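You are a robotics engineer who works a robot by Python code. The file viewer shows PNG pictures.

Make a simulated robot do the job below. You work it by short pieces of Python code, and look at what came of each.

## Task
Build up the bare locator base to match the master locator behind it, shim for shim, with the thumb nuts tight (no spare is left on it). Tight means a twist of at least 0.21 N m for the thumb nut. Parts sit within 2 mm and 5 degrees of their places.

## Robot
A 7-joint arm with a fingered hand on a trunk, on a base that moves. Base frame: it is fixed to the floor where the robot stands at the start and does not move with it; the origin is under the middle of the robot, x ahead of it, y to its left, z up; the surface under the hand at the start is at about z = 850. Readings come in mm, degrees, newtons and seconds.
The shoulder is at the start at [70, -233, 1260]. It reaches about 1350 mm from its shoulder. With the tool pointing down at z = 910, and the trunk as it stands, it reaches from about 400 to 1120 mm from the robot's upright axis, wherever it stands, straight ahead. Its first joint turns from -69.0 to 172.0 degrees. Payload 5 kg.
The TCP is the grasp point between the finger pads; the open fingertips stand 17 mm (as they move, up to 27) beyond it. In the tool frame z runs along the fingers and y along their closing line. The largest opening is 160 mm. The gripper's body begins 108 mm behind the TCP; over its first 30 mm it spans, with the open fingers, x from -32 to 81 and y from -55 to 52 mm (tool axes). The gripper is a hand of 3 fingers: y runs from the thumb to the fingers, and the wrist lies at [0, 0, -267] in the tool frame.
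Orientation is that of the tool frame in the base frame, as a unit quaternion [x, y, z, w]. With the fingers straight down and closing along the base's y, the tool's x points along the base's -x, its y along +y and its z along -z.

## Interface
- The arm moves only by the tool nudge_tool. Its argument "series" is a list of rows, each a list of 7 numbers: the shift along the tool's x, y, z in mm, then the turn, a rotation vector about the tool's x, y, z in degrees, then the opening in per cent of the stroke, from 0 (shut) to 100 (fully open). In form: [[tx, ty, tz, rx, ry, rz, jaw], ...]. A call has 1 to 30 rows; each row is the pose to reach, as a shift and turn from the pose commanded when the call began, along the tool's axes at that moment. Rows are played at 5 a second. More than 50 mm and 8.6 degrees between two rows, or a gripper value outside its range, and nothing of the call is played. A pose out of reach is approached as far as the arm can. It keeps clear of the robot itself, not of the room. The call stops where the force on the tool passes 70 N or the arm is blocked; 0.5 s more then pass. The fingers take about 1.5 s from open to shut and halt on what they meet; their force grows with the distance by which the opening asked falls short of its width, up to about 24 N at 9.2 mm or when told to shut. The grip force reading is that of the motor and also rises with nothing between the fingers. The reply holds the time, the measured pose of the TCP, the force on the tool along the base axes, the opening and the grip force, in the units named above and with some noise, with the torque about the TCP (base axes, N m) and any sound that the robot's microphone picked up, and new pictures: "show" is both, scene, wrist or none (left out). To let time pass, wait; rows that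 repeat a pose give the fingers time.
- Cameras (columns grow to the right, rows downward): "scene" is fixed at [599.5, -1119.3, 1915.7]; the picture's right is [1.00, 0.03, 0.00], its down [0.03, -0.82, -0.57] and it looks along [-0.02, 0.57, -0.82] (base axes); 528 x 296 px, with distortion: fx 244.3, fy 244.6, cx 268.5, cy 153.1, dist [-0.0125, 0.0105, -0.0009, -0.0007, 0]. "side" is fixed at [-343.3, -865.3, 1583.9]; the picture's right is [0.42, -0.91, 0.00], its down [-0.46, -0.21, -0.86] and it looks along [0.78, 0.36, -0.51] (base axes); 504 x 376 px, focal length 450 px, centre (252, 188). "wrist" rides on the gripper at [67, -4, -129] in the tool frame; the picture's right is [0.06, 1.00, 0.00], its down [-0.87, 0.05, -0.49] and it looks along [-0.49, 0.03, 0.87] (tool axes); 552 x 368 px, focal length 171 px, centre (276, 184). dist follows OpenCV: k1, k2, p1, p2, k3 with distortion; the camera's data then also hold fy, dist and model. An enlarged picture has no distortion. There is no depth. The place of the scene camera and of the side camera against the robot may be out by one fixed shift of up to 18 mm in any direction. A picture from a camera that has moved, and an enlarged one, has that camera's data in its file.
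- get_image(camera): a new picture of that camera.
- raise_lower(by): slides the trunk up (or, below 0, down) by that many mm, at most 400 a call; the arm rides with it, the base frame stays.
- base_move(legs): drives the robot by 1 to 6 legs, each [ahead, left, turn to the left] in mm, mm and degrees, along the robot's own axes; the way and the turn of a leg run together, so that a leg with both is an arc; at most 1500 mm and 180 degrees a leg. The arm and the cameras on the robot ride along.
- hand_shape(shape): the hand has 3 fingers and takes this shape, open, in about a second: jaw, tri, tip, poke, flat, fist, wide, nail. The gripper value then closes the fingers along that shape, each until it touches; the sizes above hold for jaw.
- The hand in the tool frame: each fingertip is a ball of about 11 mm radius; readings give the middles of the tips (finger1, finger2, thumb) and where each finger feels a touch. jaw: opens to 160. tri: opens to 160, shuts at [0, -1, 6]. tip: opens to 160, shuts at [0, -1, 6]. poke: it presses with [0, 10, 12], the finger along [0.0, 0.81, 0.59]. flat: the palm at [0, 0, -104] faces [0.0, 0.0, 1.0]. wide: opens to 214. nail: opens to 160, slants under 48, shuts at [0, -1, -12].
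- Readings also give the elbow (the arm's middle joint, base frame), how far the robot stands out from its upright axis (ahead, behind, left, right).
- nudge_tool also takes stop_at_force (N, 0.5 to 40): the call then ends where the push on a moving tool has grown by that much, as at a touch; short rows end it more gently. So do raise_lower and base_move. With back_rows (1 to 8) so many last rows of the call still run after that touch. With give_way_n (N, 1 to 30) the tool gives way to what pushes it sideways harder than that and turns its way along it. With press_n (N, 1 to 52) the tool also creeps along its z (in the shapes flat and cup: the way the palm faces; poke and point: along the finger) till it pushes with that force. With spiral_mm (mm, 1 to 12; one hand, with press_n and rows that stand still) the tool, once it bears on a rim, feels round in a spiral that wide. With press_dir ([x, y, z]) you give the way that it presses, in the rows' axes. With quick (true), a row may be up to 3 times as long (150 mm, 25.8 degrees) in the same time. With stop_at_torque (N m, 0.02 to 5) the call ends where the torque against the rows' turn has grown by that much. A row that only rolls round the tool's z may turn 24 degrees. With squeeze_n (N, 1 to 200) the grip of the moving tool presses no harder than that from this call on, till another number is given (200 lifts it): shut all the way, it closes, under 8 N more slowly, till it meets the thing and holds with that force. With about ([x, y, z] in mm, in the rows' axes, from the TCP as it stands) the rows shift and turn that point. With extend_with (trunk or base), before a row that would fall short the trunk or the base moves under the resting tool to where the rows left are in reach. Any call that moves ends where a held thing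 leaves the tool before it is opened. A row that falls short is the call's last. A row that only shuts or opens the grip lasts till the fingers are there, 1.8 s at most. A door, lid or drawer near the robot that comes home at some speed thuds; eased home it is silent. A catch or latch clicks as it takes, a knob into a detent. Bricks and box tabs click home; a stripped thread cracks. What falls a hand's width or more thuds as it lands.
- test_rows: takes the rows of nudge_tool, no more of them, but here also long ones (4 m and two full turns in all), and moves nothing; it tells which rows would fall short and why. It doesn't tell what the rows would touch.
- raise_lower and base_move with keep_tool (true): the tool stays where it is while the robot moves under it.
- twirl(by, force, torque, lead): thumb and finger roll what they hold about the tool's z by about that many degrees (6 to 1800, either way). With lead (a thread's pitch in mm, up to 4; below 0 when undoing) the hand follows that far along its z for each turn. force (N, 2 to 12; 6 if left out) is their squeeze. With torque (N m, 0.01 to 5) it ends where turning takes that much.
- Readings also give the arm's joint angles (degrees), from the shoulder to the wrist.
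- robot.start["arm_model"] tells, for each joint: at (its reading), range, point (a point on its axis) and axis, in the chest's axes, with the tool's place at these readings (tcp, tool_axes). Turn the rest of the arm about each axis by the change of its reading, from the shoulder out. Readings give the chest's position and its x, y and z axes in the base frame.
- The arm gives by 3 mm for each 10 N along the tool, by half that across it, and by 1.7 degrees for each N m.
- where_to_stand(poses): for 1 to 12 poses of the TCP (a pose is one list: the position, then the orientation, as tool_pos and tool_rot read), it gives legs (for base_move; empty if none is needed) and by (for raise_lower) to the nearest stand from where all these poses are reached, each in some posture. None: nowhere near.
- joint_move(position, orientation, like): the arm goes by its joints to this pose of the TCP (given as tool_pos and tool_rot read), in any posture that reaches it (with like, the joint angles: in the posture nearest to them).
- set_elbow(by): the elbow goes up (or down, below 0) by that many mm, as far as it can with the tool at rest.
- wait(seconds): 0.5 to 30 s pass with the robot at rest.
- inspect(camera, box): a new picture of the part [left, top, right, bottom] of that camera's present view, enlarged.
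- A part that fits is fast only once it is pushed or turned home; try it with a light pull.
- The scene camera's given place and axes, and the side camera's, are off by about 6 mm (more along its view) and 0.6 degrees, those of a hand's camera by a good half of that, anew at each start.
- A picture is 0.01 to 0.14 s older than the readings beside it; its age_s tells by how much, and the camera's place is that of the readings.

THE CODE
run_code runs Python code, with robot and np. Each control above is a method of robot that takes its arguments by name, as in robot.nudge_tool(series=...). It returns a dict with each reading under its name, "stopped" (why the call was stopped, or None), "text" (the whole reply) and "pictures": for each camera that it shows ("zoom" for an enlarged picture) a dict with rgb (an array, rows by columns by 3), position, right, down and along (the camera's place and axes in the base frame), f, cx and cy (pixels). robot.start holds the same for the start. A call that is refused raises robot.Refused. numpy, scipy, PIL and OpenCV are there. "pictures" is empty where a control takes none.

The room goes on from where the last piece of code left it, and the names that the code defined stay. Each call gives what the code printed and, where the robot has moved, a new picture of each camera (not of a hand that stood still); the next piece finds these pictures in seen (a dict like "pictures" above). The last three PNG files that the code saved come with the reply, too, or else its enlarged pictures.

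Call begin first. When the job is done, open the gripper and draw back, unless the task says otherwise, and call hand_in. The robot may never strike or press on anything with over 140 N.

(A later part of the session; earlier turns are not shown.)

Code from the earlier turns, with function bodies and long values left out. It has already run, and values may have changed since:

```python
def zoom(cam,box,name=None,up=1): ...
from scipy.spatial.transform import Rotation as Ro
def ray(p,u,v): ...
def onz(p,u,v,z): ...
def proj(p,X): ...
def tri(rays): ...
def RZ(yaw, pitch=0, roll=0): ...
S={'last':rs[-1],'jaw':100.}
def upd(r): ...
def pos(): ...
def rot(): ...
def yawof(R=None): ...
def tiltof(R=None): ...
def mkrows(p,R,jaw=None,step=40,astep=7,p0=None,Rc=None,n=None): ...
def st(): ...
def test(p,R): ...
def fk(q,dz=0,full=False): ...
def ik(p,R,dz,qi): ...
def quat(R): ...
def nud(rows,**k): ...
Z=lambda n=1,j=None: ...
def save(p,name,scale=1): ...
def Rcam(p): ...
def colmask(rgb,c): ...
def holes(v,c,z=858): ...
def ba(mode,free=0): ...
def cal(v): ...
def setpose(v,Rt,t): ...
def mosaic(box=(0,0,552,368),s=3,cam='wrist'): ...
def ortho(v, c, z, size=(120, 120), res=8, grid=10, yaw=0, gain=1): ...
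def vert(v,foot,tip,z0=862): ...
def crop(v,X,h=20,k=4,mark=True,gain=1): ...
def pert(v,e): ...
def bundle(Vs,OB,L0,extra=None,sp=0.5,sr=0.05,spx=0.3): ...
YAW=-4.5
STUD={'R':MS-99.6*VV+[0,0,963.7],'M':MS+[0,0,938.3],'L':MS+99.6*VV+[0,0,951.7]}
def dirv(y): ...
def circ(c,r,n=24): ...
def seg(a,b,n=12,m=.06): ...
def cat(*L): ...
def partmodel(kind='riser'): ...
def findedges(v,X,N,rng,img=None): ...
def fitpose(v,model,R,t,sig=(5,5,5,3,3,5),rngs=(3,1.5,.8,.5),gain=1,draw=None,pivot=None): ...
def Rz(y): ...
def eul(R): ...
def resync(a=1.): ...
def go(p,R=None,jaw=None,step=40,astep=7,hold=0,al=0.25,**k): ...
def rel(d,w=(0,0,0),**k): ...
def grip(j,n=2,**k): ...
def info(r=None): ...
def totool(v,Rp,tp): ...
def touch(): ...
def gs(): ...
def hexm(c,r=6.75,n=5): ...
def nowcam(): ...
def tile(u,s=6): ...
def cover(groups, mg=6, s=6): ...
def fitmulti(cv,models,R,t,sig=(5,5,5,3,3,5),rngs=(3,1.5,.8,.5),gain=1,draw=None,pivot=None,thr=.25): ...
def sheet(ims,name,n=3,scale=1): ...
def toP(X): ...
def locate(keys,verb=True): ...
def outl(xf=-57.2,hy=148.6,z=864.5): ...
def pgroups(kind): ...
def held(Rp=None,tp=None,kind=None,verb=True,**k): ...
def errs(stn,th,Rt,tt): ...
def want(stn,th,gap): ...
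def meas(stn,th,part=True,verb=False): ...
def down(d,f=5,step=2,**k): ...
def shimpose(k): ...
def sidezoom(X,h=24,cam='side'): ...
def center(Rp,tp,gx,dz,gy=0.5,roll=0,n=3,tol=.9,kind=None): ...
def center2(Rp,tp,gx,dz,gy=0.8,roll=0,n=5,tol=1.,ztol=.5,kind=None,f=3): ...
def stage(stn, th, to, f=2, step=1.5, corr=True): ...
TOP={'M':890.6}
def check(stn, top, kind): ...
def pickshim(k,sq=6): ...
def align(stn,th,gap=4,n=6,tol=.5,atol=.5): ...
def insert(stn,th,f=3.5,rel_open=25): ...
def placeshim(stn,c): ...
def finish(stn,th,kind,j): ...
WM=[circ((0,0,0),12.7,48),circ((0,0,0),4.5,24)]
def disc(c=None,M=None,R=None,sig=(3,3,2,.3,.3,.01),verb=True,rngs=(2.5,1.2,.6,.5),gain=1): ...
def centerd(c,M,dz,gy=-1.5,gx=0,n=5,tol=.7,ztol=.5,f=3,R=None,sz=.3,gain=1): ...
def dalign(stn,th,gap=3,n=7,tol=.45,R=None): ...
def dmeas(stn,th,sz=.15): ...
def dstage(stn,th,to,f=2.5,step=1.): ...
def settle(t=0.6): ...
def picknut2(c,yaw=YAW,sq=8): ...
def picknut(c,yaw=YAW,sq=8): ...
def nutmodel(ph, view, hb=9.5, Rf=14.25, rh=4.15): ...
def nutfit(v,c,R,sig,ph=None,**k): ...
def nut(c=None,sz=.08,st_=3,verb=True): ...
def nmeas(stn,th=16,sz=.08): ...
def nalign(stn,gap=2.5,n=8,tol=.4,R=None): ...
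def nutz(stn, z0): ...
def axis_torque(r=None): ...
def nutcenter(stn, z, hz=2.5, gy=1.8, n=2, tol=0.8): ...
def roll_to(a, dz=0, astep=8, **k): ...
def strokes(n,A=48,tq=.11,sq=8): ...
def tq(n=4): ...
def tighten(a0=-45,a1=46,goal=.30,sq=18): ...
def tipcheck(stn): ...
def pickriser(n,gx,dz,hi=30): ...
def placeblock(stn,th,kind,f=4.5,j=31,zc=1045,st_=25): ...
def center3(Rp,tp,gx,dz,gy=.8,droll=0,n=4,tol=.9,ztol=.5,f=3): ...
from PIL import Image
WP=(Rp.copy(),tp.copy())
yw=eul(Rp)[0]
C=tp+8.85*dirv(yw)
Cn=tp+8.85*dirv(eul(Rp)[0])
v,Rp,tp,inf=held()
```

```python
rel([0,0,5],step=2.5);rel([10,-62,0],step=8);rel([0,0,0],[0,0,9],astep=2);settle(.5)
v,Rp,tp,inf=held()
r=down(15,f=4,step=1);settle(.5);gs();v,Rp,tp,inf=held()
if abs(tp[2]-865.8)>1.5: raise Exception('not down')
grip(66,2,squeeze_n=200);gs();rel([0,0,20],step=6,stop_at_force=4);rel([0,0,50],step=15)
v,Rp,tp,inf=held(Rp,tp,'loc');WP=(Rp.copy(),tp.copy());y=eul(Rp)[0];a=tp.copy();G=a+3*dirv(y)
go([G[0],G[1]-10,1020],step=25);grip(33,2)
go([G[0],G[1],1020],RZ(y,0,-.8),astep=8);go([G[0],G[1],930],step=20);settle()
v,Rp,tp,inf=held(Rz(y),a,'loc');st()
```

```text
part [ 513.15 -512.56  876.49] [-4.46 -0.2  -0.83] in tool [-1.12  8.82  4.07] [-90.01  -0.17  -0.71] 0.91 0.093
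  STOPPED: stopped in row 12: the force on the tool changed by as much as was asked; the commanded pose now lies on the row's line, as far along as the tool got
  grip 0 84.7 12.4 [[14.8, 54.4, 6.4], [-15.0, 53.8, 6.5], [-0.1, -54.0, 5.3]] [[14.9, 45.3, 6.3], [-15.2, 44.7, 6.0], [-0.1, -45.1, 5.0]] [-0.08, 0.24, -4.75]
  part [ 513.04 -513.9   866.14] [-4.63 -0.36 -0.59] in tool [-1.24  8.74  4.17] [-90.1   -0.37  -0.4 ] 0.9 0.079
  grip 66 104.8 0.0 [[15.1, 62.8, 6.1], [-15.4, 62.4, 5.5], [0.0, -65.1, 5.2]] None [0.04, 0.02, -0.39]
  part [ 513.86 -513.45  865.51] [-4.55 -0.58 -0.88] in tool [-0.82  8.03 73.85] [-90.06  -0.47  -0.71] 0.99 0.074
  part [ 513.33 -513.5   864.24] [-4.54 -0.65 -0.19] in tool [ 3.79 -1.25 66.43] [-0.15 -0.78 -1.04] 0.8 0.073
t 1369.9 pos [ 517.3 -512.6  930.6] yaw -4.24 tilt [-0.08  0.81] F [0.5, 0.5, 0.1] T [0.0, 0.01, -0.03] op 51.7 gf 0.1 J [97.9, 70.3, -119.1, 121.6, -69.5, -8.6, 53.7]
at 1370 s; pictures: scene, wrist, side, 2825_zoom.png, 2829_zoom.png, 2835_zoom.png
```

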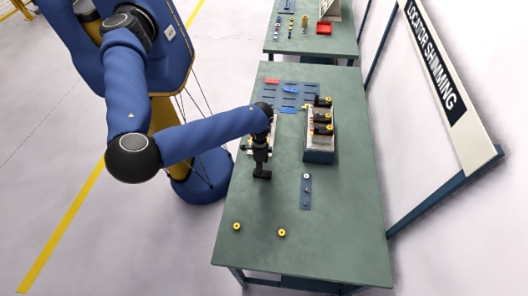

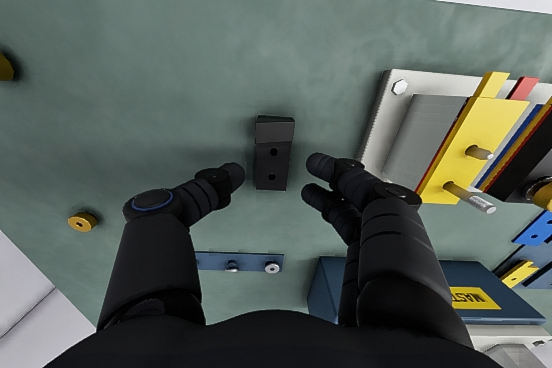

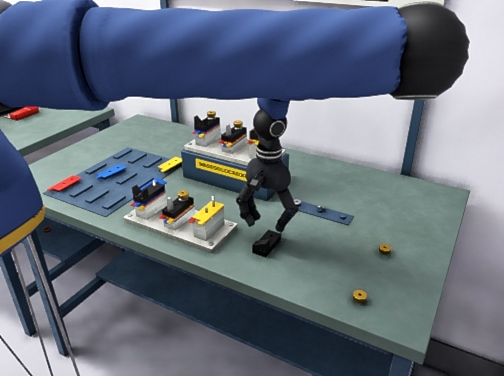

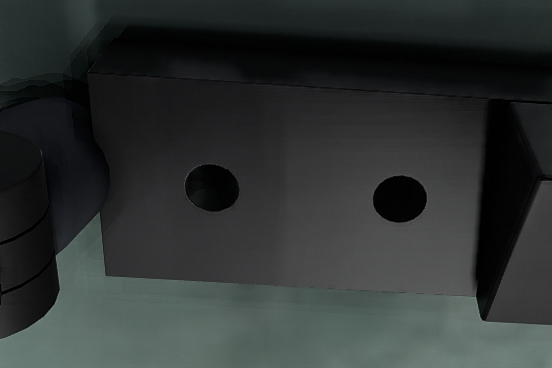

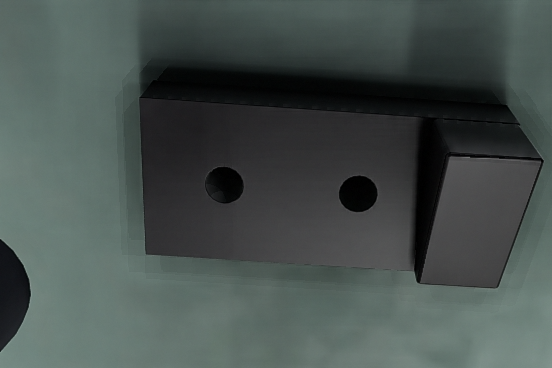

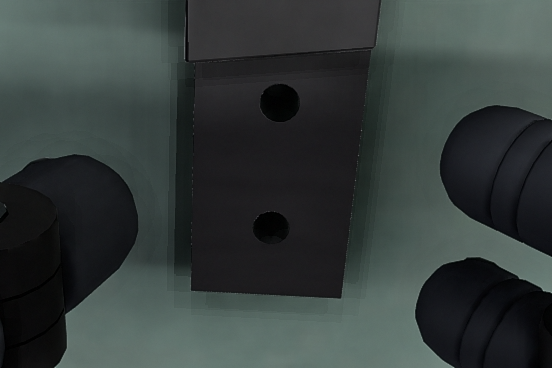

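```python
tp[2]=865.8
v,Rp,tp,inf=center2(Rp,tp,3,24,gy=.5,roll=-.8,kind='loc',n=3,ztol=1.5)
rel([0,0,-12],step=4,stop_at_force=3)
r=down(14,f=2.5,step=1);settle(.5);gs();v,Rp,tp,inf=held(Rp,tp)
rel([0,0,.8],step=1)
grip(27,1);grip(0,3,squeeze_n=10);gs();v,Rp,tp,inf=held(Rp,tp)
grip(0,2,squeeze_n=14)
r=rel([0,0,8],step=1.5);settle(.6);gs();v,Rp,tp,inf=held()
r=rel([0,0,10],step=2.5);settle(.6);gs();v,Rp,tp,inf=held();st()
```

```text
part [ 513.38 -513.48  864.09] [-4.53 -0.73 -0.19] in tool [ 3.74 -1.23 66.59] [-0.15 -0.86 -1.04] 0.84 0.083
  part [ 513.13 -513.75  865.66] [-4.47 -0.05 -0.17] in tool [ 2.1  -1.15 22.32] [-0.14 -0.22 -1.  ] 0.94 0.106
  part [ 514.66 -513.55  865.25] [-4.52  0.1  -0.29] in tool [ 3.03 -1.18 23.08] [ 0.28  0.35 -1.17] 0.94 0.092
  STOPPED: stopped in row 10: the force on the tool changed by as much as was asked; the commanded pose now lies on the row's line, as far along as the tool got
  grip 33 51.8 0.0 [[14.9, 36.7, 5.9], [-15.7, 36.9, 5.4], [0.0, -38.0, 4.4]] None [0.1, 0.05, -0.24]
  part [ 514.61 -513.22  865.22] [-4.56  0.06 -0.1 ] in tool [ 2.97 -0.25  4.13] [ 0.28  0.31 -1.11] 0.9 0.095
  grip 0 36.8 9.9 [[14.5, 29.2, 6.3], [-15.1, 29.2, 5.2], [0.1, -29.0, 5.0]] [[14.8, 20.2, 5.6], [-15.1, 20.0, 6.1], [-0.3, -19.8, 4.9]] [0.05, 0.29, 0.05]
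  part [ 514.71 -512.55  865.08] [-4.49  0.01 -0.06] in tool [2.87 0.55 4.37] [ 0.35  0.25 -1.09] 0.87 0.094
  grip 0 35.9 13.4 [[15.4, 28.3, 6.0], [-14.6, 27.8, 6.6], [0.1, -29.0, 5.0]] [[16.5, 20.2, 6.0], [-15.2, 19.4, 6.6], [0.2, -18.8, 5.0]] [-0.2, -0.31, -6.28]
  part [ 513.52 -513.53  873.48] [-4.49 -0.25 -0.18] in tool [2.81 0.39 4.67] [ 0.34  0.03 -1.19] 0.91 0.094
  grip 0 35.9 14.0 [[15.4, 28.3, 6.0], [-14.6, 27.8, 6.6], [0.1, -29.0, 5.0]] [[14.5, 20.0, 6.5], [-15.6, 20.5, 6.1], [-0.3, -20.2, 5.1]] [0.16, 0.17, -5.77]
  part [ 513.02 -513.03  884.08] [-4.51 -0.27 -0.29] in tool [2.89 0.42 4.64] [ 0.28 -0.02 -1.25] 0.86 0.088
t 1387.0 pos [ 516.3 -513.6  888.1] yaw -4.82 tilt [0.39 1.02] F [-0.1, -1.3, -5.7] T [-0.01, 0.0, 0.03] op 35.9 gf 14.0 J [95.9, 69.5, -121.7, 120.2, -65.2, -11.0, 52.8]
at 1387 s; pictures: scene, wrist, side, 2851_zoom.png, 2855_zoom.png, 2858_zoom.png
```

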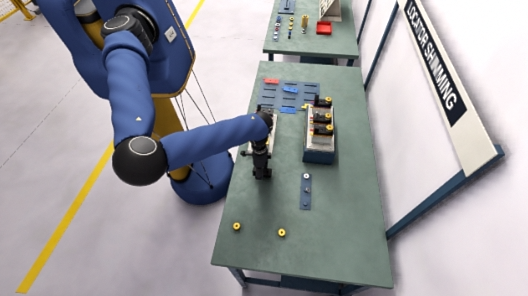

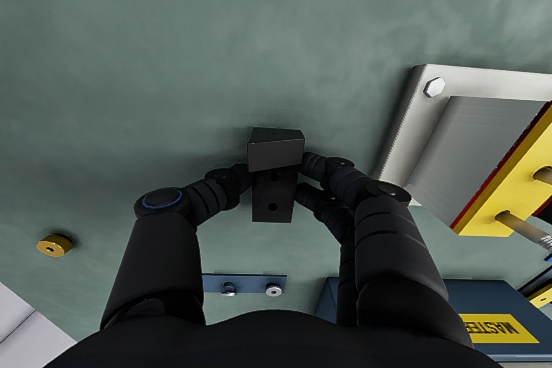

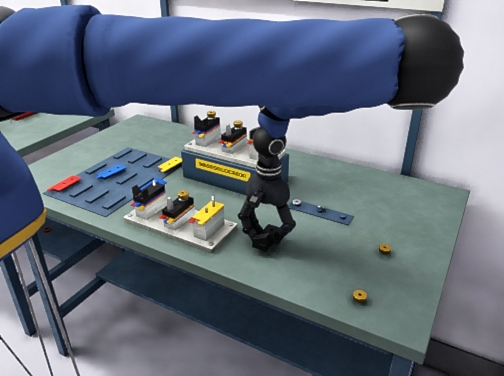

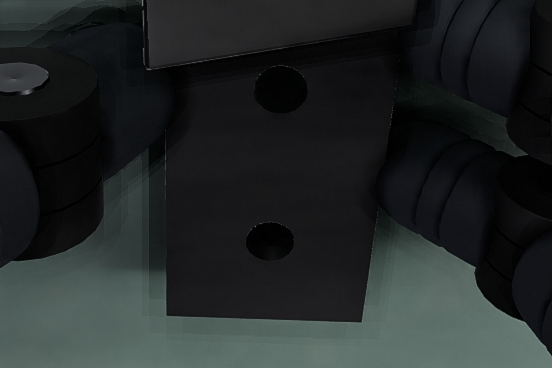

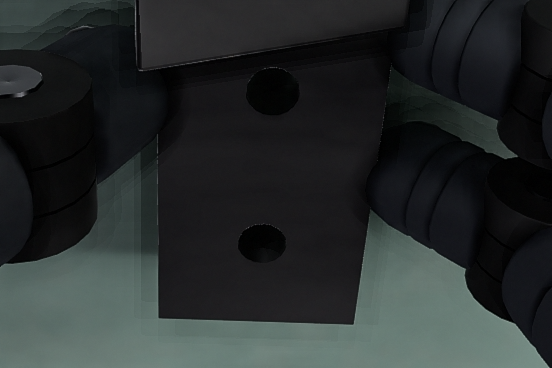

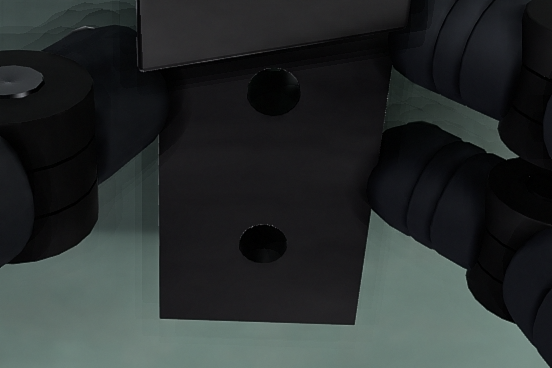

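```python
S['wt']=5.9
rel([0,0,20],step=6);p=pos();go([p[0],p[1],1020],step=14);gs()
p,R=want('R',17,12);go([p[0],p[1],1020],R,step=16,astep=3);gs();v,Rp,tp,inf=held()
ok=False
if inf['inl']>.6:
    p,R=want('R',17,10);go(p,R,step=8);settle()
    ok=align('R',17,gap=3.5);print(ok)
if ok:
    ok=insert('R',17,f=4);print(ok)
gs();st()
```

```text
grip 0 35.9 14.0 [[15.4, 28.3, 6.0], [-14.6, 27.8, 6.6], [0.1, -29.0, 5.0]] [[16.0, 20.0, 5.6], [-15.2, 19.7, 6.5], [-0.4, -20.4, 5.0]] [0.2, -0.1, -5.6]
  grip 0 35.9 14.1 [[15.4, 28.3, 6.0], [-14.6, 27.8, 6.6], [0.1, -29.0, 5.0]] [[15.2, 19.5, 5.8], [-14.8, 20.3, 6.1], [-1.0, -20.3, 5.2]] [-0.4, 0.3, -5.8]
  part [ 491.42 -352.69 1015.63] [-3.98 -0.47  0.16] in tool [2.96 0.32 4.87] [ 0.41 -0.36 -1.11] 0.83 0.071
  stud err [-0.4  -0.35 10.38] pin err [-0.4  -0.38 31.  ] ang [ 0.06  0.04 -0.19] | loc [ 0.85 -0.28 -0.08] 75 F [0.22, -0.13, -5.45]
  stud err [0.05 0.29 2.82] pin err [ 0.05  0.27 23.4 ] ang [ 0.05 -0.03 -0.28] | loc [ 0.38 -1.14  1.42] 73 F [-0.21, 0.03, -6.21]
True
  stud err [ 0.59 -0.83 -5.01] pin err [ 0.59 -0.93 15.52] ang [ 0.18 -0.13  0.  ] | loc [-0.28 -0.37  1.58] 72 F [-0.36, 0.47, -5.88]
  stud err [  0.34  -0.62 -19.44] pin err [ 0.34 -0.88  0.73] ang [ 0.45 -0.74  0.71] | loc [ 1.02 -0.89 -1.37] 69 F [0.86, 0.9, -5.58]
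  stud err [  0.53  -0.09 -25.86] pin err [ 0.55 -0.14 -6.21] ang [ 0.08 -1.65  0.55] | loc [ 0.07 -0.69  0.86] 77 F [2.85, 0.09, -5.11]
  stud err [  0.42  -0.43 -32.27] pin err [  0.44  -0.41 -12.63] ang [-0.03 -1.66  0.45] | loc [-0.19  0.55  1.15] 79 F [2.63, -0.67, -5.03]
  STOPPED: stopped in row 5: the force on the tool changed by as much as was asked; the commanded pose now lies on the row's line, as far along as the tool got
  stud err [ -0.22   0.12 -34.69] pin err [ -0.22   0.08 -14.2 ] ang [ 0.07 -0.19  0.27] | loc [0.18 0.15 0.85] 76 F [3.09, 0.12, -4.49]
bottom 929.0123626674216 expected 928.2977725735295
  grip 0 34.3 13.5 [[14.4, 27.6, 5.6], [-14.6, 27.8, 6.6], [-1.0, -30.6, 5.0]] [[14.6, 19.5, 6.0], [-15.3, 18.9, 5.8], [0.0, -20.6, 4.9]] [3.09, 0.12, -4.49]
True
  grip 0 34.3 13.5 [[14.4, 27.6, 5.6], [-14.6, 27.8, 6.6], [-1.0, -30.6, 5.0]] [[14.6, 19.5, 6.0], [-15.3, 18.9, 5.8], [0.0, -20.6, 4.9]] [3.09, 0.12, -4.49]
t 1406.8 pos [ 495.6 -352.8  950.6] yaw -4.93 tilt [-0.19  0.93] F [3.0, -0.4, -5.1] T [-0.02, -0.05, 0.0] op 34.3 gf 13.5 J [97.2, 55.1, -118.0, 130.6, -69.6, -10.8, 77.8]
at 1407 s; pictures: scene, wrist, side, 2896_zoom.png, 2897_zoom.png, 2898_zoom.png
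```

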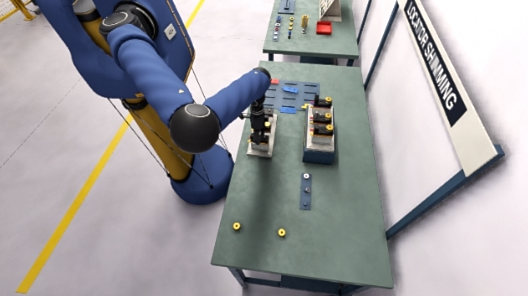

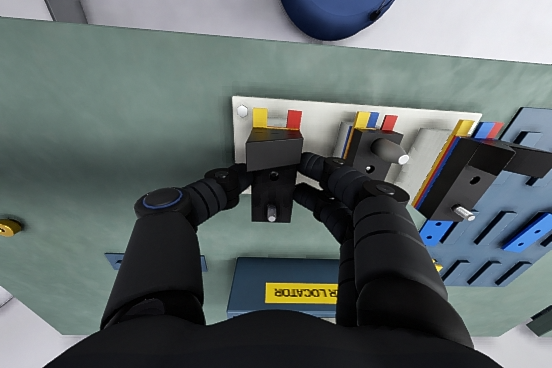

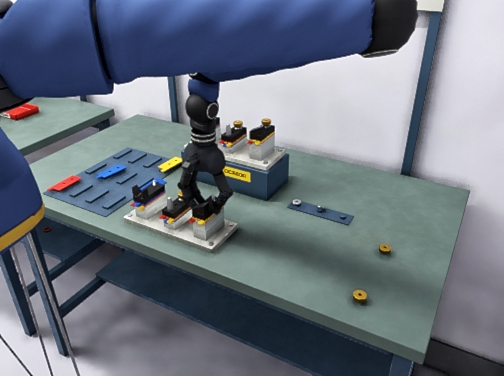

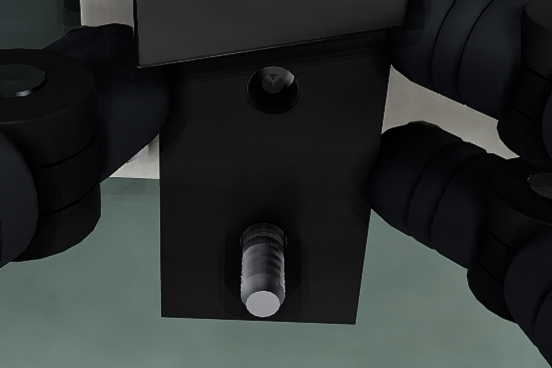

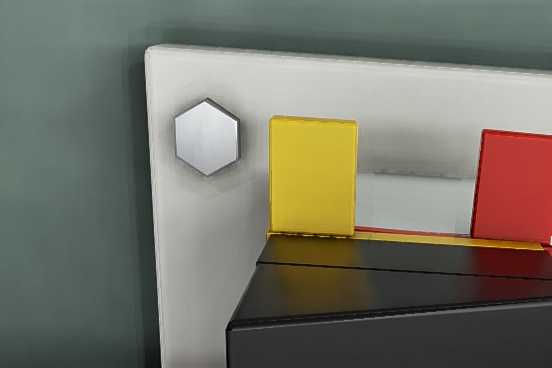

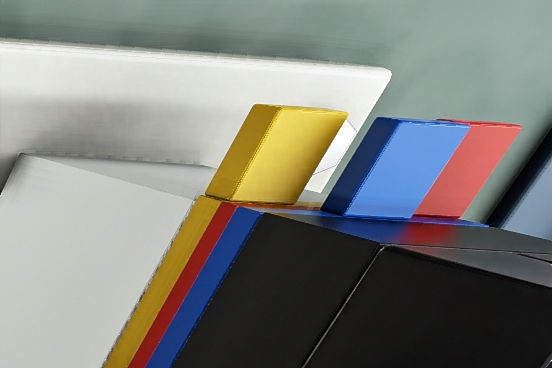

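```python
finish('R',17,'loc',33);print(TOP)
p=pos();go([p[0],p[1],1040],step=20)
go([640,-560,1040],YAW,step=30)
robot.hand_shape(shape='nail');grip(14,2,squeeze_n=200);resync()
go([700,-580,960],YAW,step=25);settle()
m=mosaic((184,120,460,300),3);Image.fromarray(ortho(m,(735,-550),863,size=(90,170),res=7,gain=1.3)).save('o.png')
```

```text
grip 33 52.7 0.0 [[14.9, 36.8, 6.7], [-15.2, 36.7, 6.0], [0.1, -37.9, 4.0]] None [1.12, -0.54, -0.54]
  seated: off [-0.06  0.09  0.1 ] top z 945.40 ang [ 0.06  0.02 -0.12] 0.9
rise 17.099290863650594
{'M': 919.5, 'L': np.float64(933.8440858898513), 'R': np.float64(945.3474180053548)}
at 1421 s; pictures: scene, wrist, side, o.png
```

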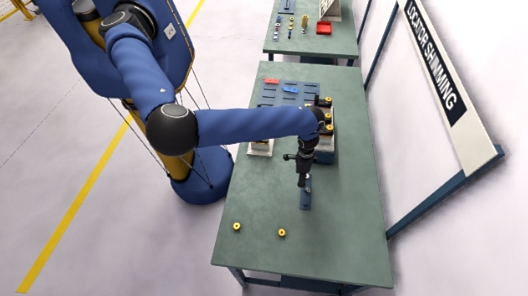

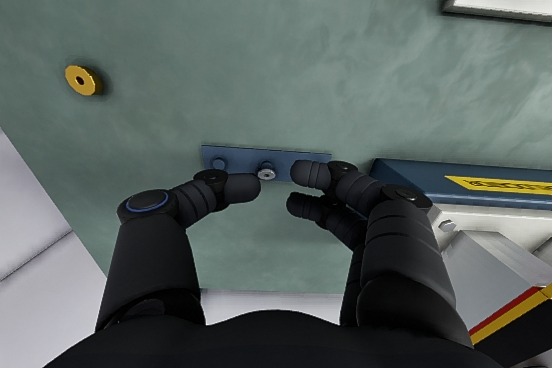

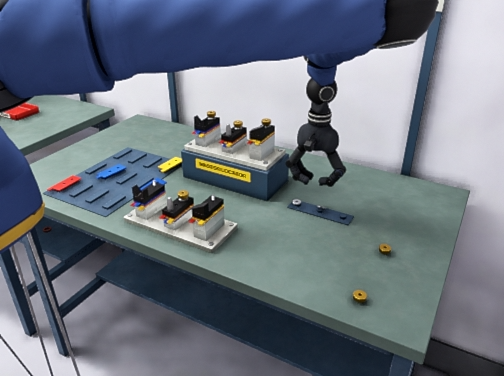

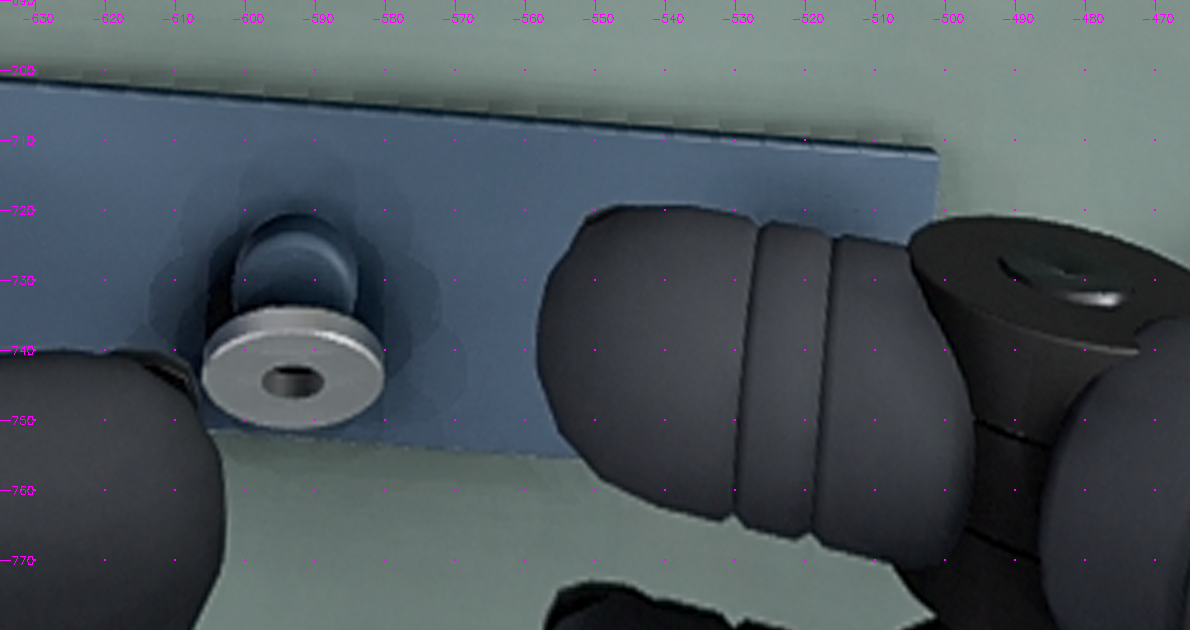

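```python
go([715,-560,960],55,step=25);go([736.6,-519.3,925],55,step=15,stop_at_force=4);go([736.6,-519.3,885],55,step=10,stop_at_force=3);settle()
c=np.array([736.6,-519.3,864.2])
v,Rp,tp,inf=centerd(c,WM,5,R=RZ(55),n=2,ztol=1.5);gs();st()
```

```text
  disc [ 735.67 -519.33  864.94] normal [-0.08 -0.16] in tool [-0.29  0.49 20.6 ] 0.79 0.128 by reading dz 20.8
  disc [ 736.63 -519.92  864.98] normal [-0.06 -0.18] in tool [0.35 0.97 5.87] 0.79 0.135 by reading dz 6.7
  grip 14 21.5 0.1 [[15.5, 21.3, -12.1], [-15.7, 20.9, -11.4], [0.7, -22.8, -12.6]] None [0.07, 0.02, 0.2]
t 1430.2 pos [ 737.7 -520.4  871.7] yaw 54.77 tilt [-0.1  -0.05] F [-0.2, -0.2, -0.5] T [0.03, 0.0, 0.01] op 21.5 gf 0.1 J [97.6, 50.0, -126.8, 91.0, -59.0, 3.9, -13.9]
at 1430 s; pictures: scene, wrist, side, 2922_zoom.png, 2925_zoom.png
```

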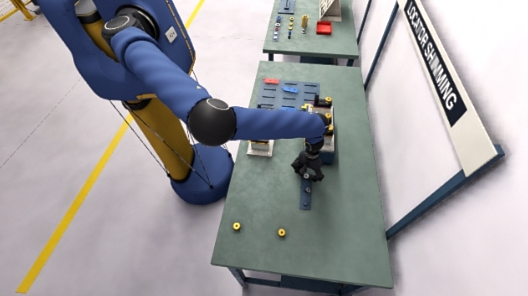

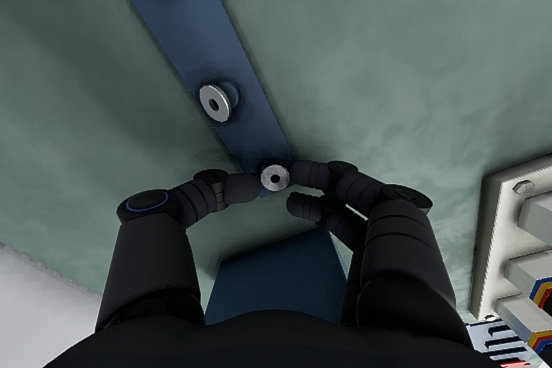

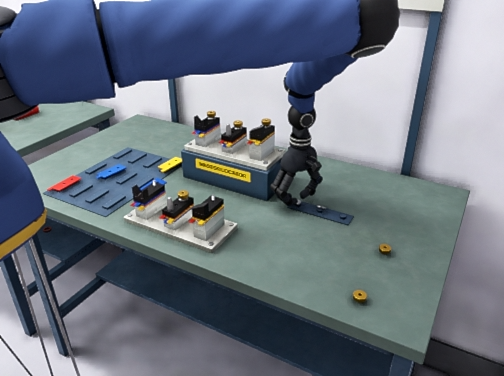

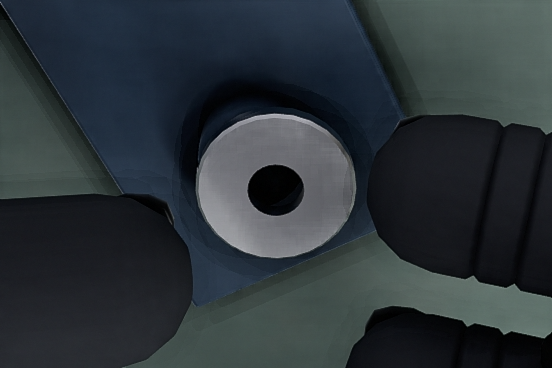

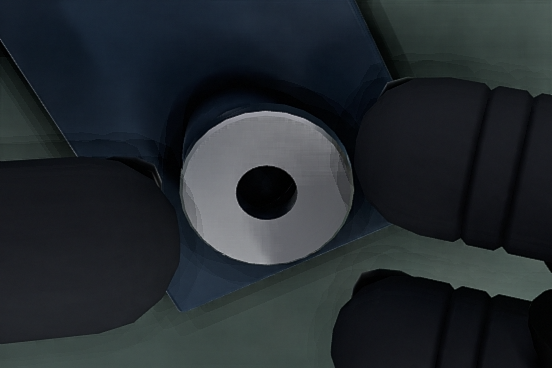

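```python
c=np.r_[tp[:2],864.6]
v,Rp,tp,inf=centerd(c,WM,-1.5,R=RZ(55),n=4);gs();print(S['ht'])
if abs(S['ht'][2]+1.5)>1: raise Exception('height')
grip(0,3,squeeze_n=4);gs();v,Rp,tp,inf=disc(sig=(3,3,.5,3,3,.01))
r=rel([0,0,8],step=2.5);settle(.5);gs();v,Rp,tp,inf=disc(sig=(3,3,.5,3,3,.01));st()
```

```text
disc [ 736.53 -520.12  865.33] normal [-0.04 -0.17] in tool [0.57 0.94 5.52] 0.79 0.118 by reading dz 6.4
  disc [ 736.71 -518.25  864.3 ] normal [0.07 0.06] in tool [-1.12  2.11 -0.89] 0.76 0.119 by reading dz -1.4
  disc [ 735.96 -519.76  864.82] normal [-0.06 -0.11] in tool [ 0.44  1.41 -2.59] 0.72 0.119 by reading dz -2.2
  disc [ 735.97 -519.83  864.65] normal [-0.03 -0.08] in tool [-0.13  2.2  -1.3 ] 0.74 0.131 by reading dz -1.4
  disc [ 735.9  -519.97  864.92] normal [-0.   -0.09] in tool [ 0.69  1.38 -2.26] 0.75 0.115 by reading dz -2.6
  grip 14 21.5 0.1 [[15.5, 21.3, -12.1], [-15.7, 20.9, -11.4], [0.7, -22.8, -12.6]] None [-0.4, 0.18, -0.14]
[ 0.69  1.38 -2.26]
  grip 0 12.8 3.9 [[14.4, 16.1, -11.7], [-14.9, 17.2, -12.0], [-0.1, -18.9, -12.4]] [[9.4, 9.4, -2.1], [-8.2, 9.2, -1.0], [4.8, -10.9, -1.7]] [0.1, -0.11, 0.21]
  disc [ 735.78 -519.83  864.59] normal [1.08 1.03] in tool [ 0.67  1.53 -1.99] 0.57 0.08 by reading dz -2.4
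  grip 0 12.7 3.5 [[14.4, 16.1, -11.7], [-14.9, 17.2, -12.0], [-0.1, -18.9, -12.4]] [[9.3, 8.9, -2.4], [-8.3, 9.1, -1.9], [5.9, -11.2, -1.8]] [-0.03, -0.06, -0.08]
  disc [ 736.51 -520.83  873.55] normal [0.84 0.03] in tool [ 1.14  1.42 -2.32] 0.54 0.117 by reading dz -2.1
t 1438.1 pos [ 739.2 -520.8  871.5] yaw 54.92 tilt [-0.15  0.05] F [-0.3, 0.4, -0.8] T [0.0, -0.02, 0.0] op 12.7 gf 3.5 J [97.4, 50.1, -126.5, 90.8, -59.2, 4.1, -14.2]
at 1438 s; pictures: scene, wrist, side, 2939_zoom.png, 2941_zoom.png, 2944_zoom.png
```

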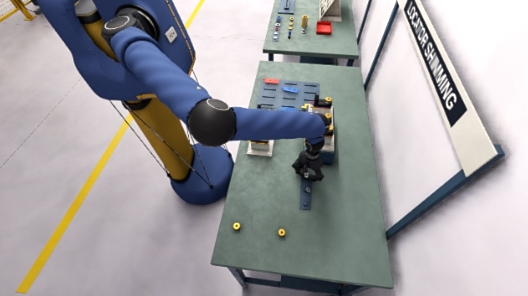

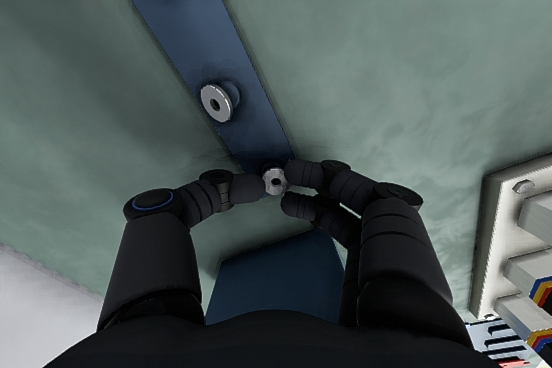

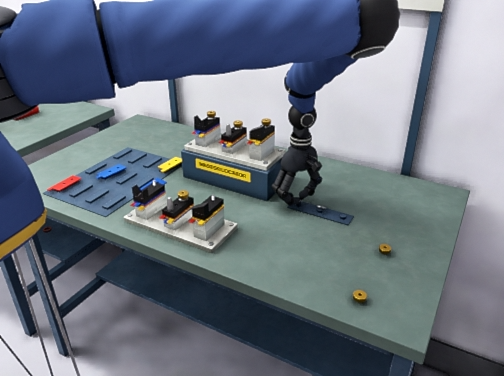

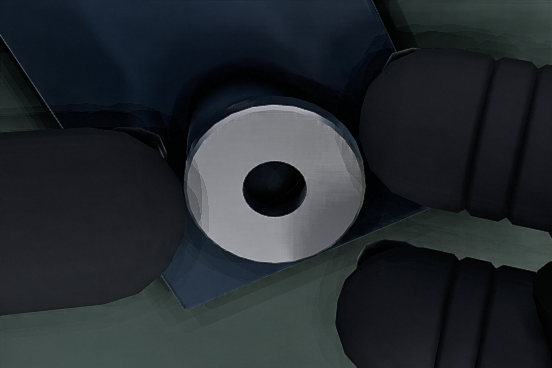

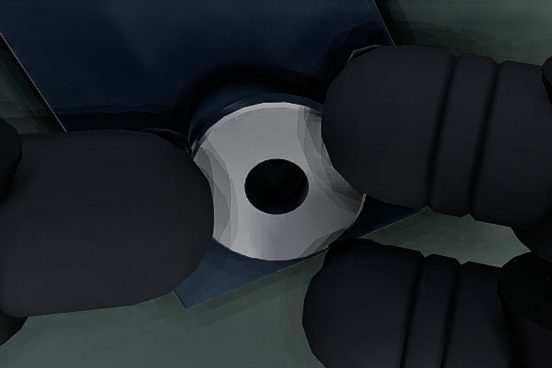

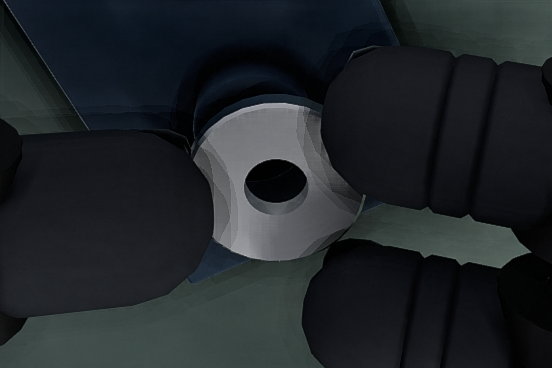

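```python
S['hz']=-2.0;S['M']=WM
rel([0,0,25],step=8);go([715,-540,960],step=20);go([620,-500,1020],YAW,step=25)
p=STUD['L']+[0,-1.8,18]
go([p[0],p[1],1020],YAW,step=30);gs();go(p,YAW,step=12);settle()
ok=dalign('L',4);print(ok)
if ok:
    for to in (-5,-14,-20.5):
        r=dstage('L',4,to)
        if r['stopped']: break
gs();print(TOP['L']-STUD['L'][2]);st()
```

```text
grip 0 12.8 3.5 [[14.4, 16.1, -11.7], [-15.0, 16.5, -12.5], [-0.1, -18.9, -12.4]] [[8.9, 8.8, -1.7], [-9.2, 8.2, -2.0], [4.9, -11.2, -2.0]] [-0.2, 0.6, 0.0]
  err [-0.43 -0.66 14.57] tilt [2.95 1.87] in tool [ 0.23  2.08 -1.44] 0.72 | loc [-1.13 -0.64  0.43] 69 F [0.08, 0.19, -0.07]
  err [-0.83 -0.02  3.35] tilt [3.4  1.54] in tool [ 0.58  2.05 -2.06] 0.65 | loc [ 0.49 -0.38 -0.62] 68 F [-0.1, -0.18, -0.09]
  err [-0.89 -0.01  3.5 ] tilt [3.27 1.71] in tool [ 0.61  2.05 -2.07] 0.69 | loc [ 0.56 -0.36 -0.58] 65 F [-0.03, -0.36, -0.05]
  err [ 0.96 -0.03  1.91] tilt [ 3.89 -0.02] in tool [ 0.22  1.79 -1.44] 0.68 | loc [0.06 0.23 0.16] 68 F [0.46, -0.07, -0.52]
  err [ 0.75 -0.3   3.58] tilt [4.13 0.27] in tool [ 0.54  1.74 -2.09] 0.68 | loc [-0.03  0.03  0.48] 70 F [0.01, -0.35, 0.05]
  err [-0.07 -0.75  4.52] tilt [3.67 0.6 ] in tool [ 0.46  1.77 -1.96] 0.72 | loc [ 0.81 -0.55  0.46] 69 F [0.14, -0.37, 0.06]
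  err [-0.09  0.51  1.07] tilt [ 3.5  -0.32] in tool [ 0.38  1.76 -1.74] 0.65 | loc [-0.3  -0.25 -0.58] 66 F [0.0, 0.48, 0.16]
  err [-0.09 -0.41  3.92] tilt [ 2.07 -2.85] in tool [ 0.6   1.02 -1.88] 0.68 | loc [ 1.88 -0.2   1.03] 64 F [0.23, 0.09, -0.29]
True
  err [ 0.11  0.28 -4.9 ] tilt [ 1.86 -2.03] in tool [ 0.54  1.23 -1.54] 0.65 | loc [-0.14  0.32  2.25] 85 F [-0.4, -0.25, -0.14]
  err [ -0.76   0.53 -15.02] tilt [1.11 0.8 ] in tool [ 0.55  1.57 -1.44] 0.56 | loc [-1.05 -0.41  0.63] 69 F [-0.09, 0.05, -0.06]
  STOPPED: stopped in row 5: the force on the tool changed by as much as was asked; the commanded pose now lies on the row's line, as far along as the tool got
  err [ -0.64   0.37 -17.3 ] tilt [ 1.53 -0.73] in tool [ 0.59  1.38 -1.88] 0.56 | loc [-0.16 -1.89  0.22] 75 F [0.35, -0.24, 0.82]
  grip 0 12.0 4.0 [[15.1, 15.2, -11.5], [-15.3, 16.0, -11.3], [-0.1, -18.6, -13.4]] [[9.2, 9.1, -1.9], [-9.7, 8.7, -1.9], [0.3, -10.7, -1.6]] [0.35, -0.24, 0.82]
-17.855914110148774
t 1462.1 pos [ 542.  -156.   936.3] yaw -4.36 tilt [0.   0.11] F [0.2, 0.5, 1.1] T [0.02, -0.03, 0.01] op 12.0 gf 4.0 J [97.8, 29.9, -116.7, 123.2, -67.3, -6.7, 95.3]
at 1462 s; pictures: scene, wrist, side, 3024_zoom.png, 3025_zoom.png, 3026_zoom.png
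```

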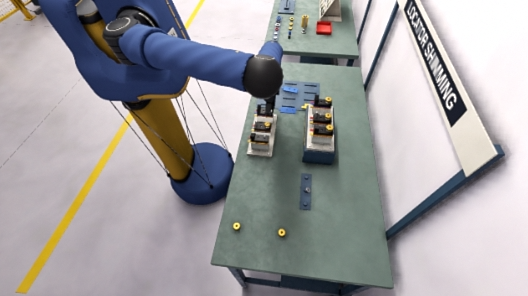

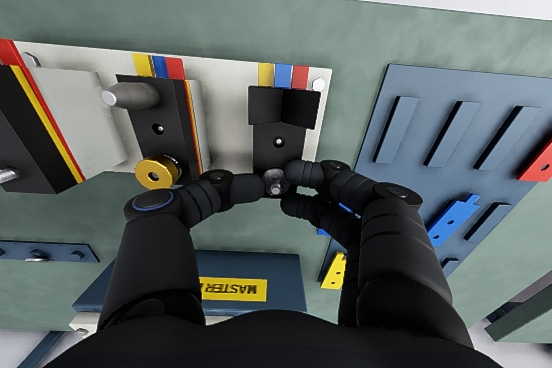

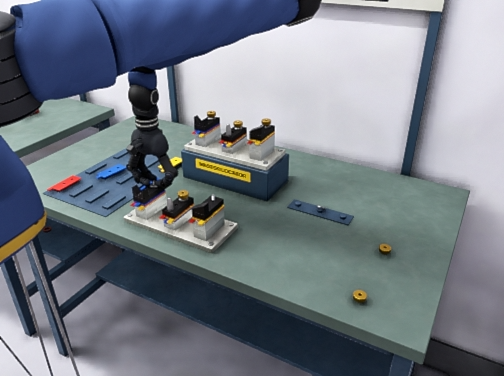

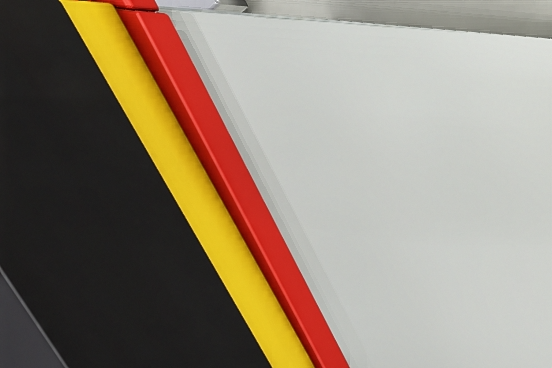

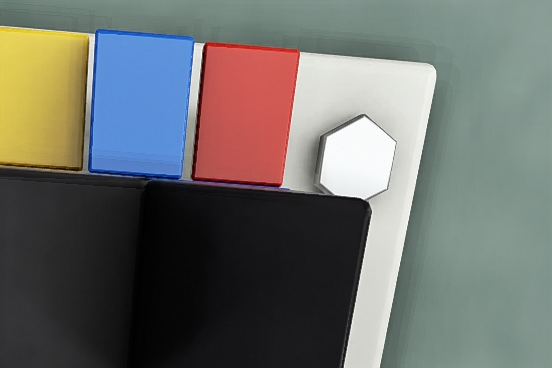

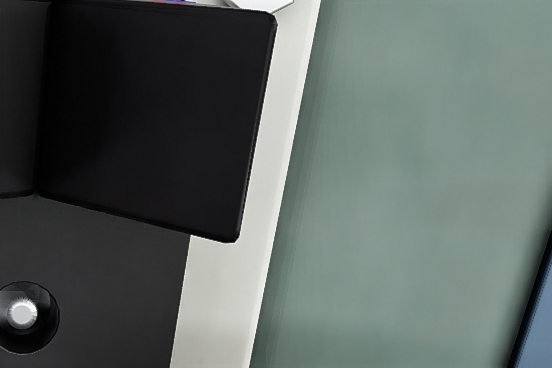

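```python
rel([0,0,.5],step=1);grip(15,2,squeeze_n=200);gs();rel([0,0,30],step=5,stop_at_force=3);settle()
i1=sidezoom(STUD['L']-[0,0,15],16)['rgb'] if isinstance(sidezoom(STUD['L'],16),dict) else None
p=pos();go([p[0],p[1],1020],step=20)
go([620,-500,1020],step=35);go([735,-592,940],YAW,step=25);go([735,-592,900],step=15);settle()
Rw=Ro.from_euler('y',36,degrees=True).as_matrix()
v,Rp,tp,inf=disc(np.array([743,-592.5,862.]),WM,R=Rw,sig=(3,3,3,8,8,.01))
v,Rp,tp,inf=disc(tp,WM,R=Rp,sig=(3,3,3,8,8,.01))
W2=(Rp.copy(),tp.copy())
i2=sidezoom(tp,12)['rgb'];i3=sidezoom(tp,10,'scene')['rgb']
sheet([i1,i2,i3]+S['held'],'a.png')
```

```text
grip 15 21.8 0.0 [[14.6, 22.0, -10.7], [-14.4, 22.3, -10.9], [-0.5, -23.7, -12.7]] None [0.28, 0.09, -0.21]
  disc [ 743.85 -593.35  861.35] normal [32.44  0.68] in tool [-9.72  0.91 40.87] 0.78 0.073 by reading dz 40.5
  disc [ 743.59 -593.34  861.91] normal [32.58  0.79] in tool [-9.46  0.89 40.3 ] 0.81 0.087 by reading dz 39.9
Traceback (most recent call last):
  File "code127", line 10, in <module>
    sheet([i1,i2,i3]+S['held'],'a.png')
    ~~~~~^^^^^^^^^^^^^^^^^^^^^^^^^^^^^^
  File "code37", line 53, in sheet
    save(np.vstack([np.hstack(ims[i:i+n]) for i in range(0,len(ims),n)]),name,scale)
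                    ~~~~~~~~~^^^^^^^^^^^^
ValueError: all the input array dimensions except for the concatenation axis must match exactly, but along dimension 0, the array at index 0 has size 376 and the array at index 2 has size 296
at 1473 s; pictures: scene, wrist, side, 3040_zoom.png, 3041_zoom.png, 3042_zoom.png
```

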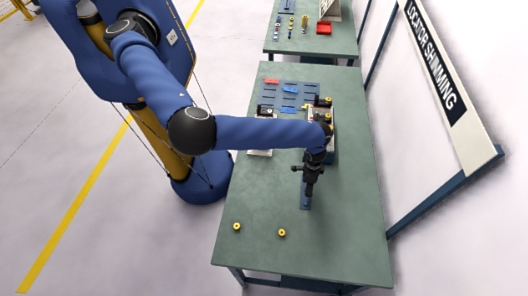

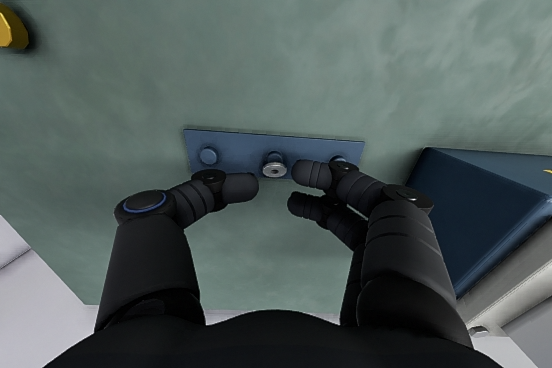

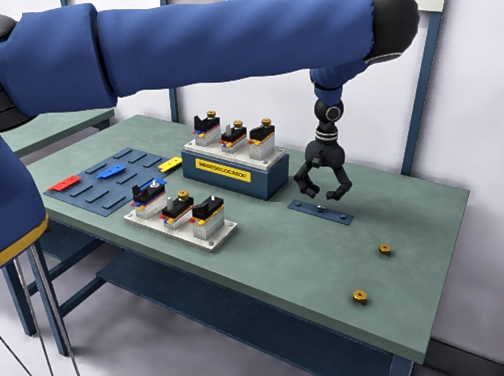

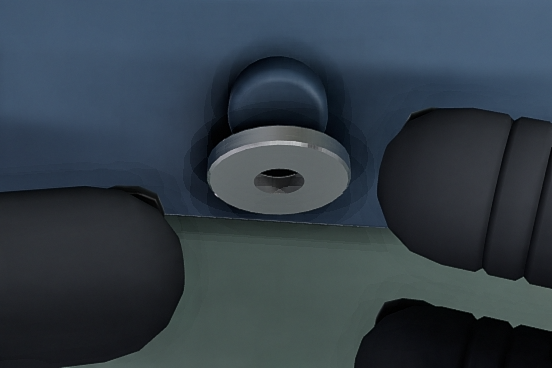

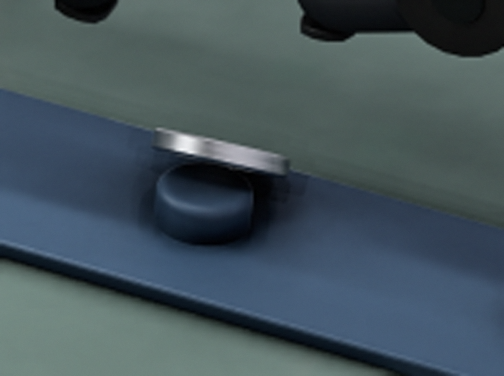

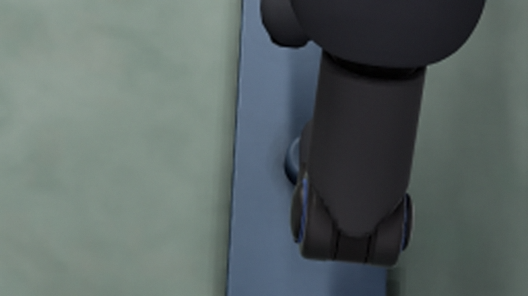

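```python
save(np.hstack([i1,i2]),'a.png')
def Rpitch(pd,yaw=0): return Ro.from_euler('y',pd,degrees=True).as_matrix()@RZ(yaw)
n=W2[0][:,2];print(n,np.degrees(np.arccos(n[2])))
for pd in (20,27,35):
    R=Rpitch(pd);c=W2[1]
    rows=mkrows(c+R@[0,0,-40],R,step=40,astep=7,p0=S['cp'],Rc=S['cR'])+mkrows(c,R,step=400,astep=150,p0=S['cp'],Rc=S['cR'])[-1:]
    print(pd,robot.test_rows(series=rows)['text'])
st()
```

```text
[0.57 0.01 0.82] 34.667500461300286
20 every row is in reach
fingertips at the last pose, as now bent (base frame): [[732.0, -573.0, 879.0], [761.0, -573.0, 868.0], [747.0, -619.0, 875.0]]
27 every row is in reach
fingertips at the last pose, as now bent (base frame): [[734.0, -573.0, 880.0], [761.0, -573.0, 866.0], [749.0, -619.0, 875.0]]
35 would fall short: row 6, 7 (row 6: joint 3, 5 at its end (1 is at the shoulder); short by 5.0 mm and 5.0 degrees; another posture of the arm reaches the last pose; with extend_with the robot looks for a place from which the rows are in reach)
fingertips at the last pose, as now bent (base frame): [[737.0, -573.0, 881.0], [761.0, -573.0, 864.0], [750.0, -619.0, 874.0]]
t 1473.2 pos [ 733.4 -592.9  901.8] yaw -4.47 tilt [-0.   -0.11] F [-0.1, -0.7, -0.3] T [0.01, 0.03, 0.02] op 21.9 gf 0.1 J [101.0, 55.3, -126.2, 89.4, -63.0, 6.0, 38.5]
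at 1473 s; pictures: scene, wrist, side, a.png
```

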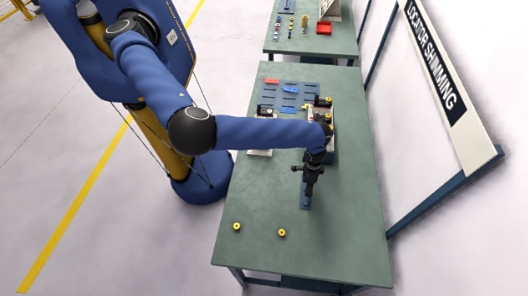

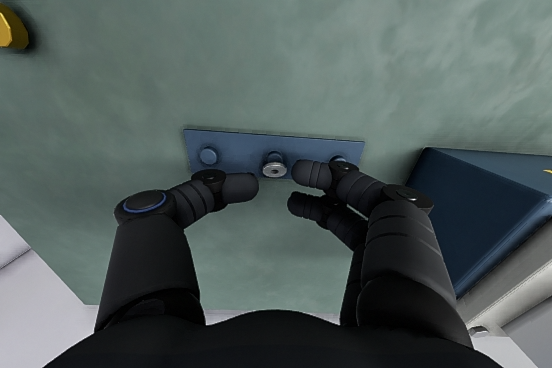

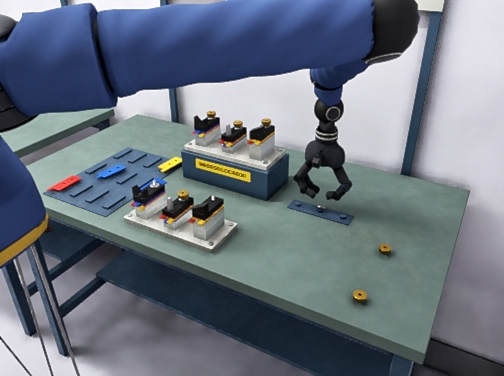

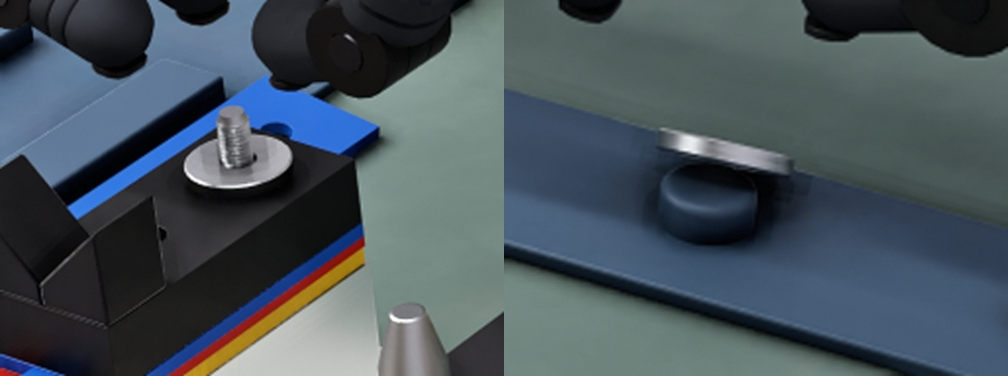

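```python
RP=Rpitch(28,0)
def centert(Rw,c,dz,R,gy=-1.5,gx=0,n=4,tol=.7,ztol=.5,f=2.5,sz=1.):
    for i in range(n+1):
        v,Rp,tp,inf=disc(c,WM,R=Rw,sig=(2,2,sz,3,3,.01));c=tp.copy();Rw=Rp
        if inf['inl']<.35: raise Exception('not found')
        T=tp+R@[-gx,gy,-dz];d=T-v['t'];dl=R.T@d;w=Ro.from_matrix(R@v['Rt'].T).as_rotvec(degrees=True)
        if (np.hypot(*dl[:2])<tol and abs(dl[2])<ztol and np.linalg.norm(w)<.9) or i==n: break
        r=rel(d*(1 if np.linalg.norm(d)>2.5 else .75),w*.7,step=3 if dz>2 else 1,stop_at_force=f);settle(.5)
        if r['stopped']: gs();v,Rp,tp,inf=disc(c,WM,R=Rw,sig=(2,2,sz,3,3,.01));break
    return v,Rp,tp,inf
go(W2[1]+RP@[0,-1.5,-45],RP,astep=4);settle();st()
v,Rp,tp,inf=disc(W2[1],WM,R=W2[0],sig=(3,3,2,4,4,.01))
go(tp+RP@[0,-1.5,-20],RP,step=8,stop_at_force=3);settle()
v,Rp,tp,inf=centert(Rp,tp,8,RP,n=3,ztol=1.2);gs();st()
```

```text
t 1476.6 pos [ 764.2 -596.9  904.5] yaw -0.09 tilt [-26.79   0.14] F [0.3, -0.3, -0.6] T [0.01, 0.03, 0.04] op 21.9 gf 0.0 J [94.6, 29.9, -140.6, 50.8, -83.3, 41.7, 11.4]
  disc [ 742.78 -593.07  862.14] normal [30.29  0.85] in tool [-0.13  3.72 47.07] 0.79 0.121 by reading dz 42.4
  disc [ 743.25 -593.57  862.69] normal [30.6   0.77] in tool [-0.53  2.51 19.35] 0.74 0.109 by reading dz 17.0
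  disc [ 742.22 -593.09  862.42] normal [30.88 -0.99] in tool [0.01 1.12 8.91] 0.74 0.105 by reading dz 7.6
  grip 15 21.9 0.1 [[14.6, 22.0, -10.7], [-14.4, 22.3, -10.9], [-0.5, -23.7, -12.7]] None [-0.29, 0.23, -0.11]
t 1480.3 pos [ 746.  -593.2  870. ] yaw -0.09 tilt [-26.79   0.14] F [-0.4, -0.5, -0.2] T [0.04, 0.01, 0.0] op 21.9 gf 0.1 J [92.8, 31.8, -138.4, 53.8, -80.8, 38.6, 14.8]
at 1480 s; pictures: scene, wrist, side, 3050_zoom.png, 3053_zoom.png, 3056_zoom.png
```

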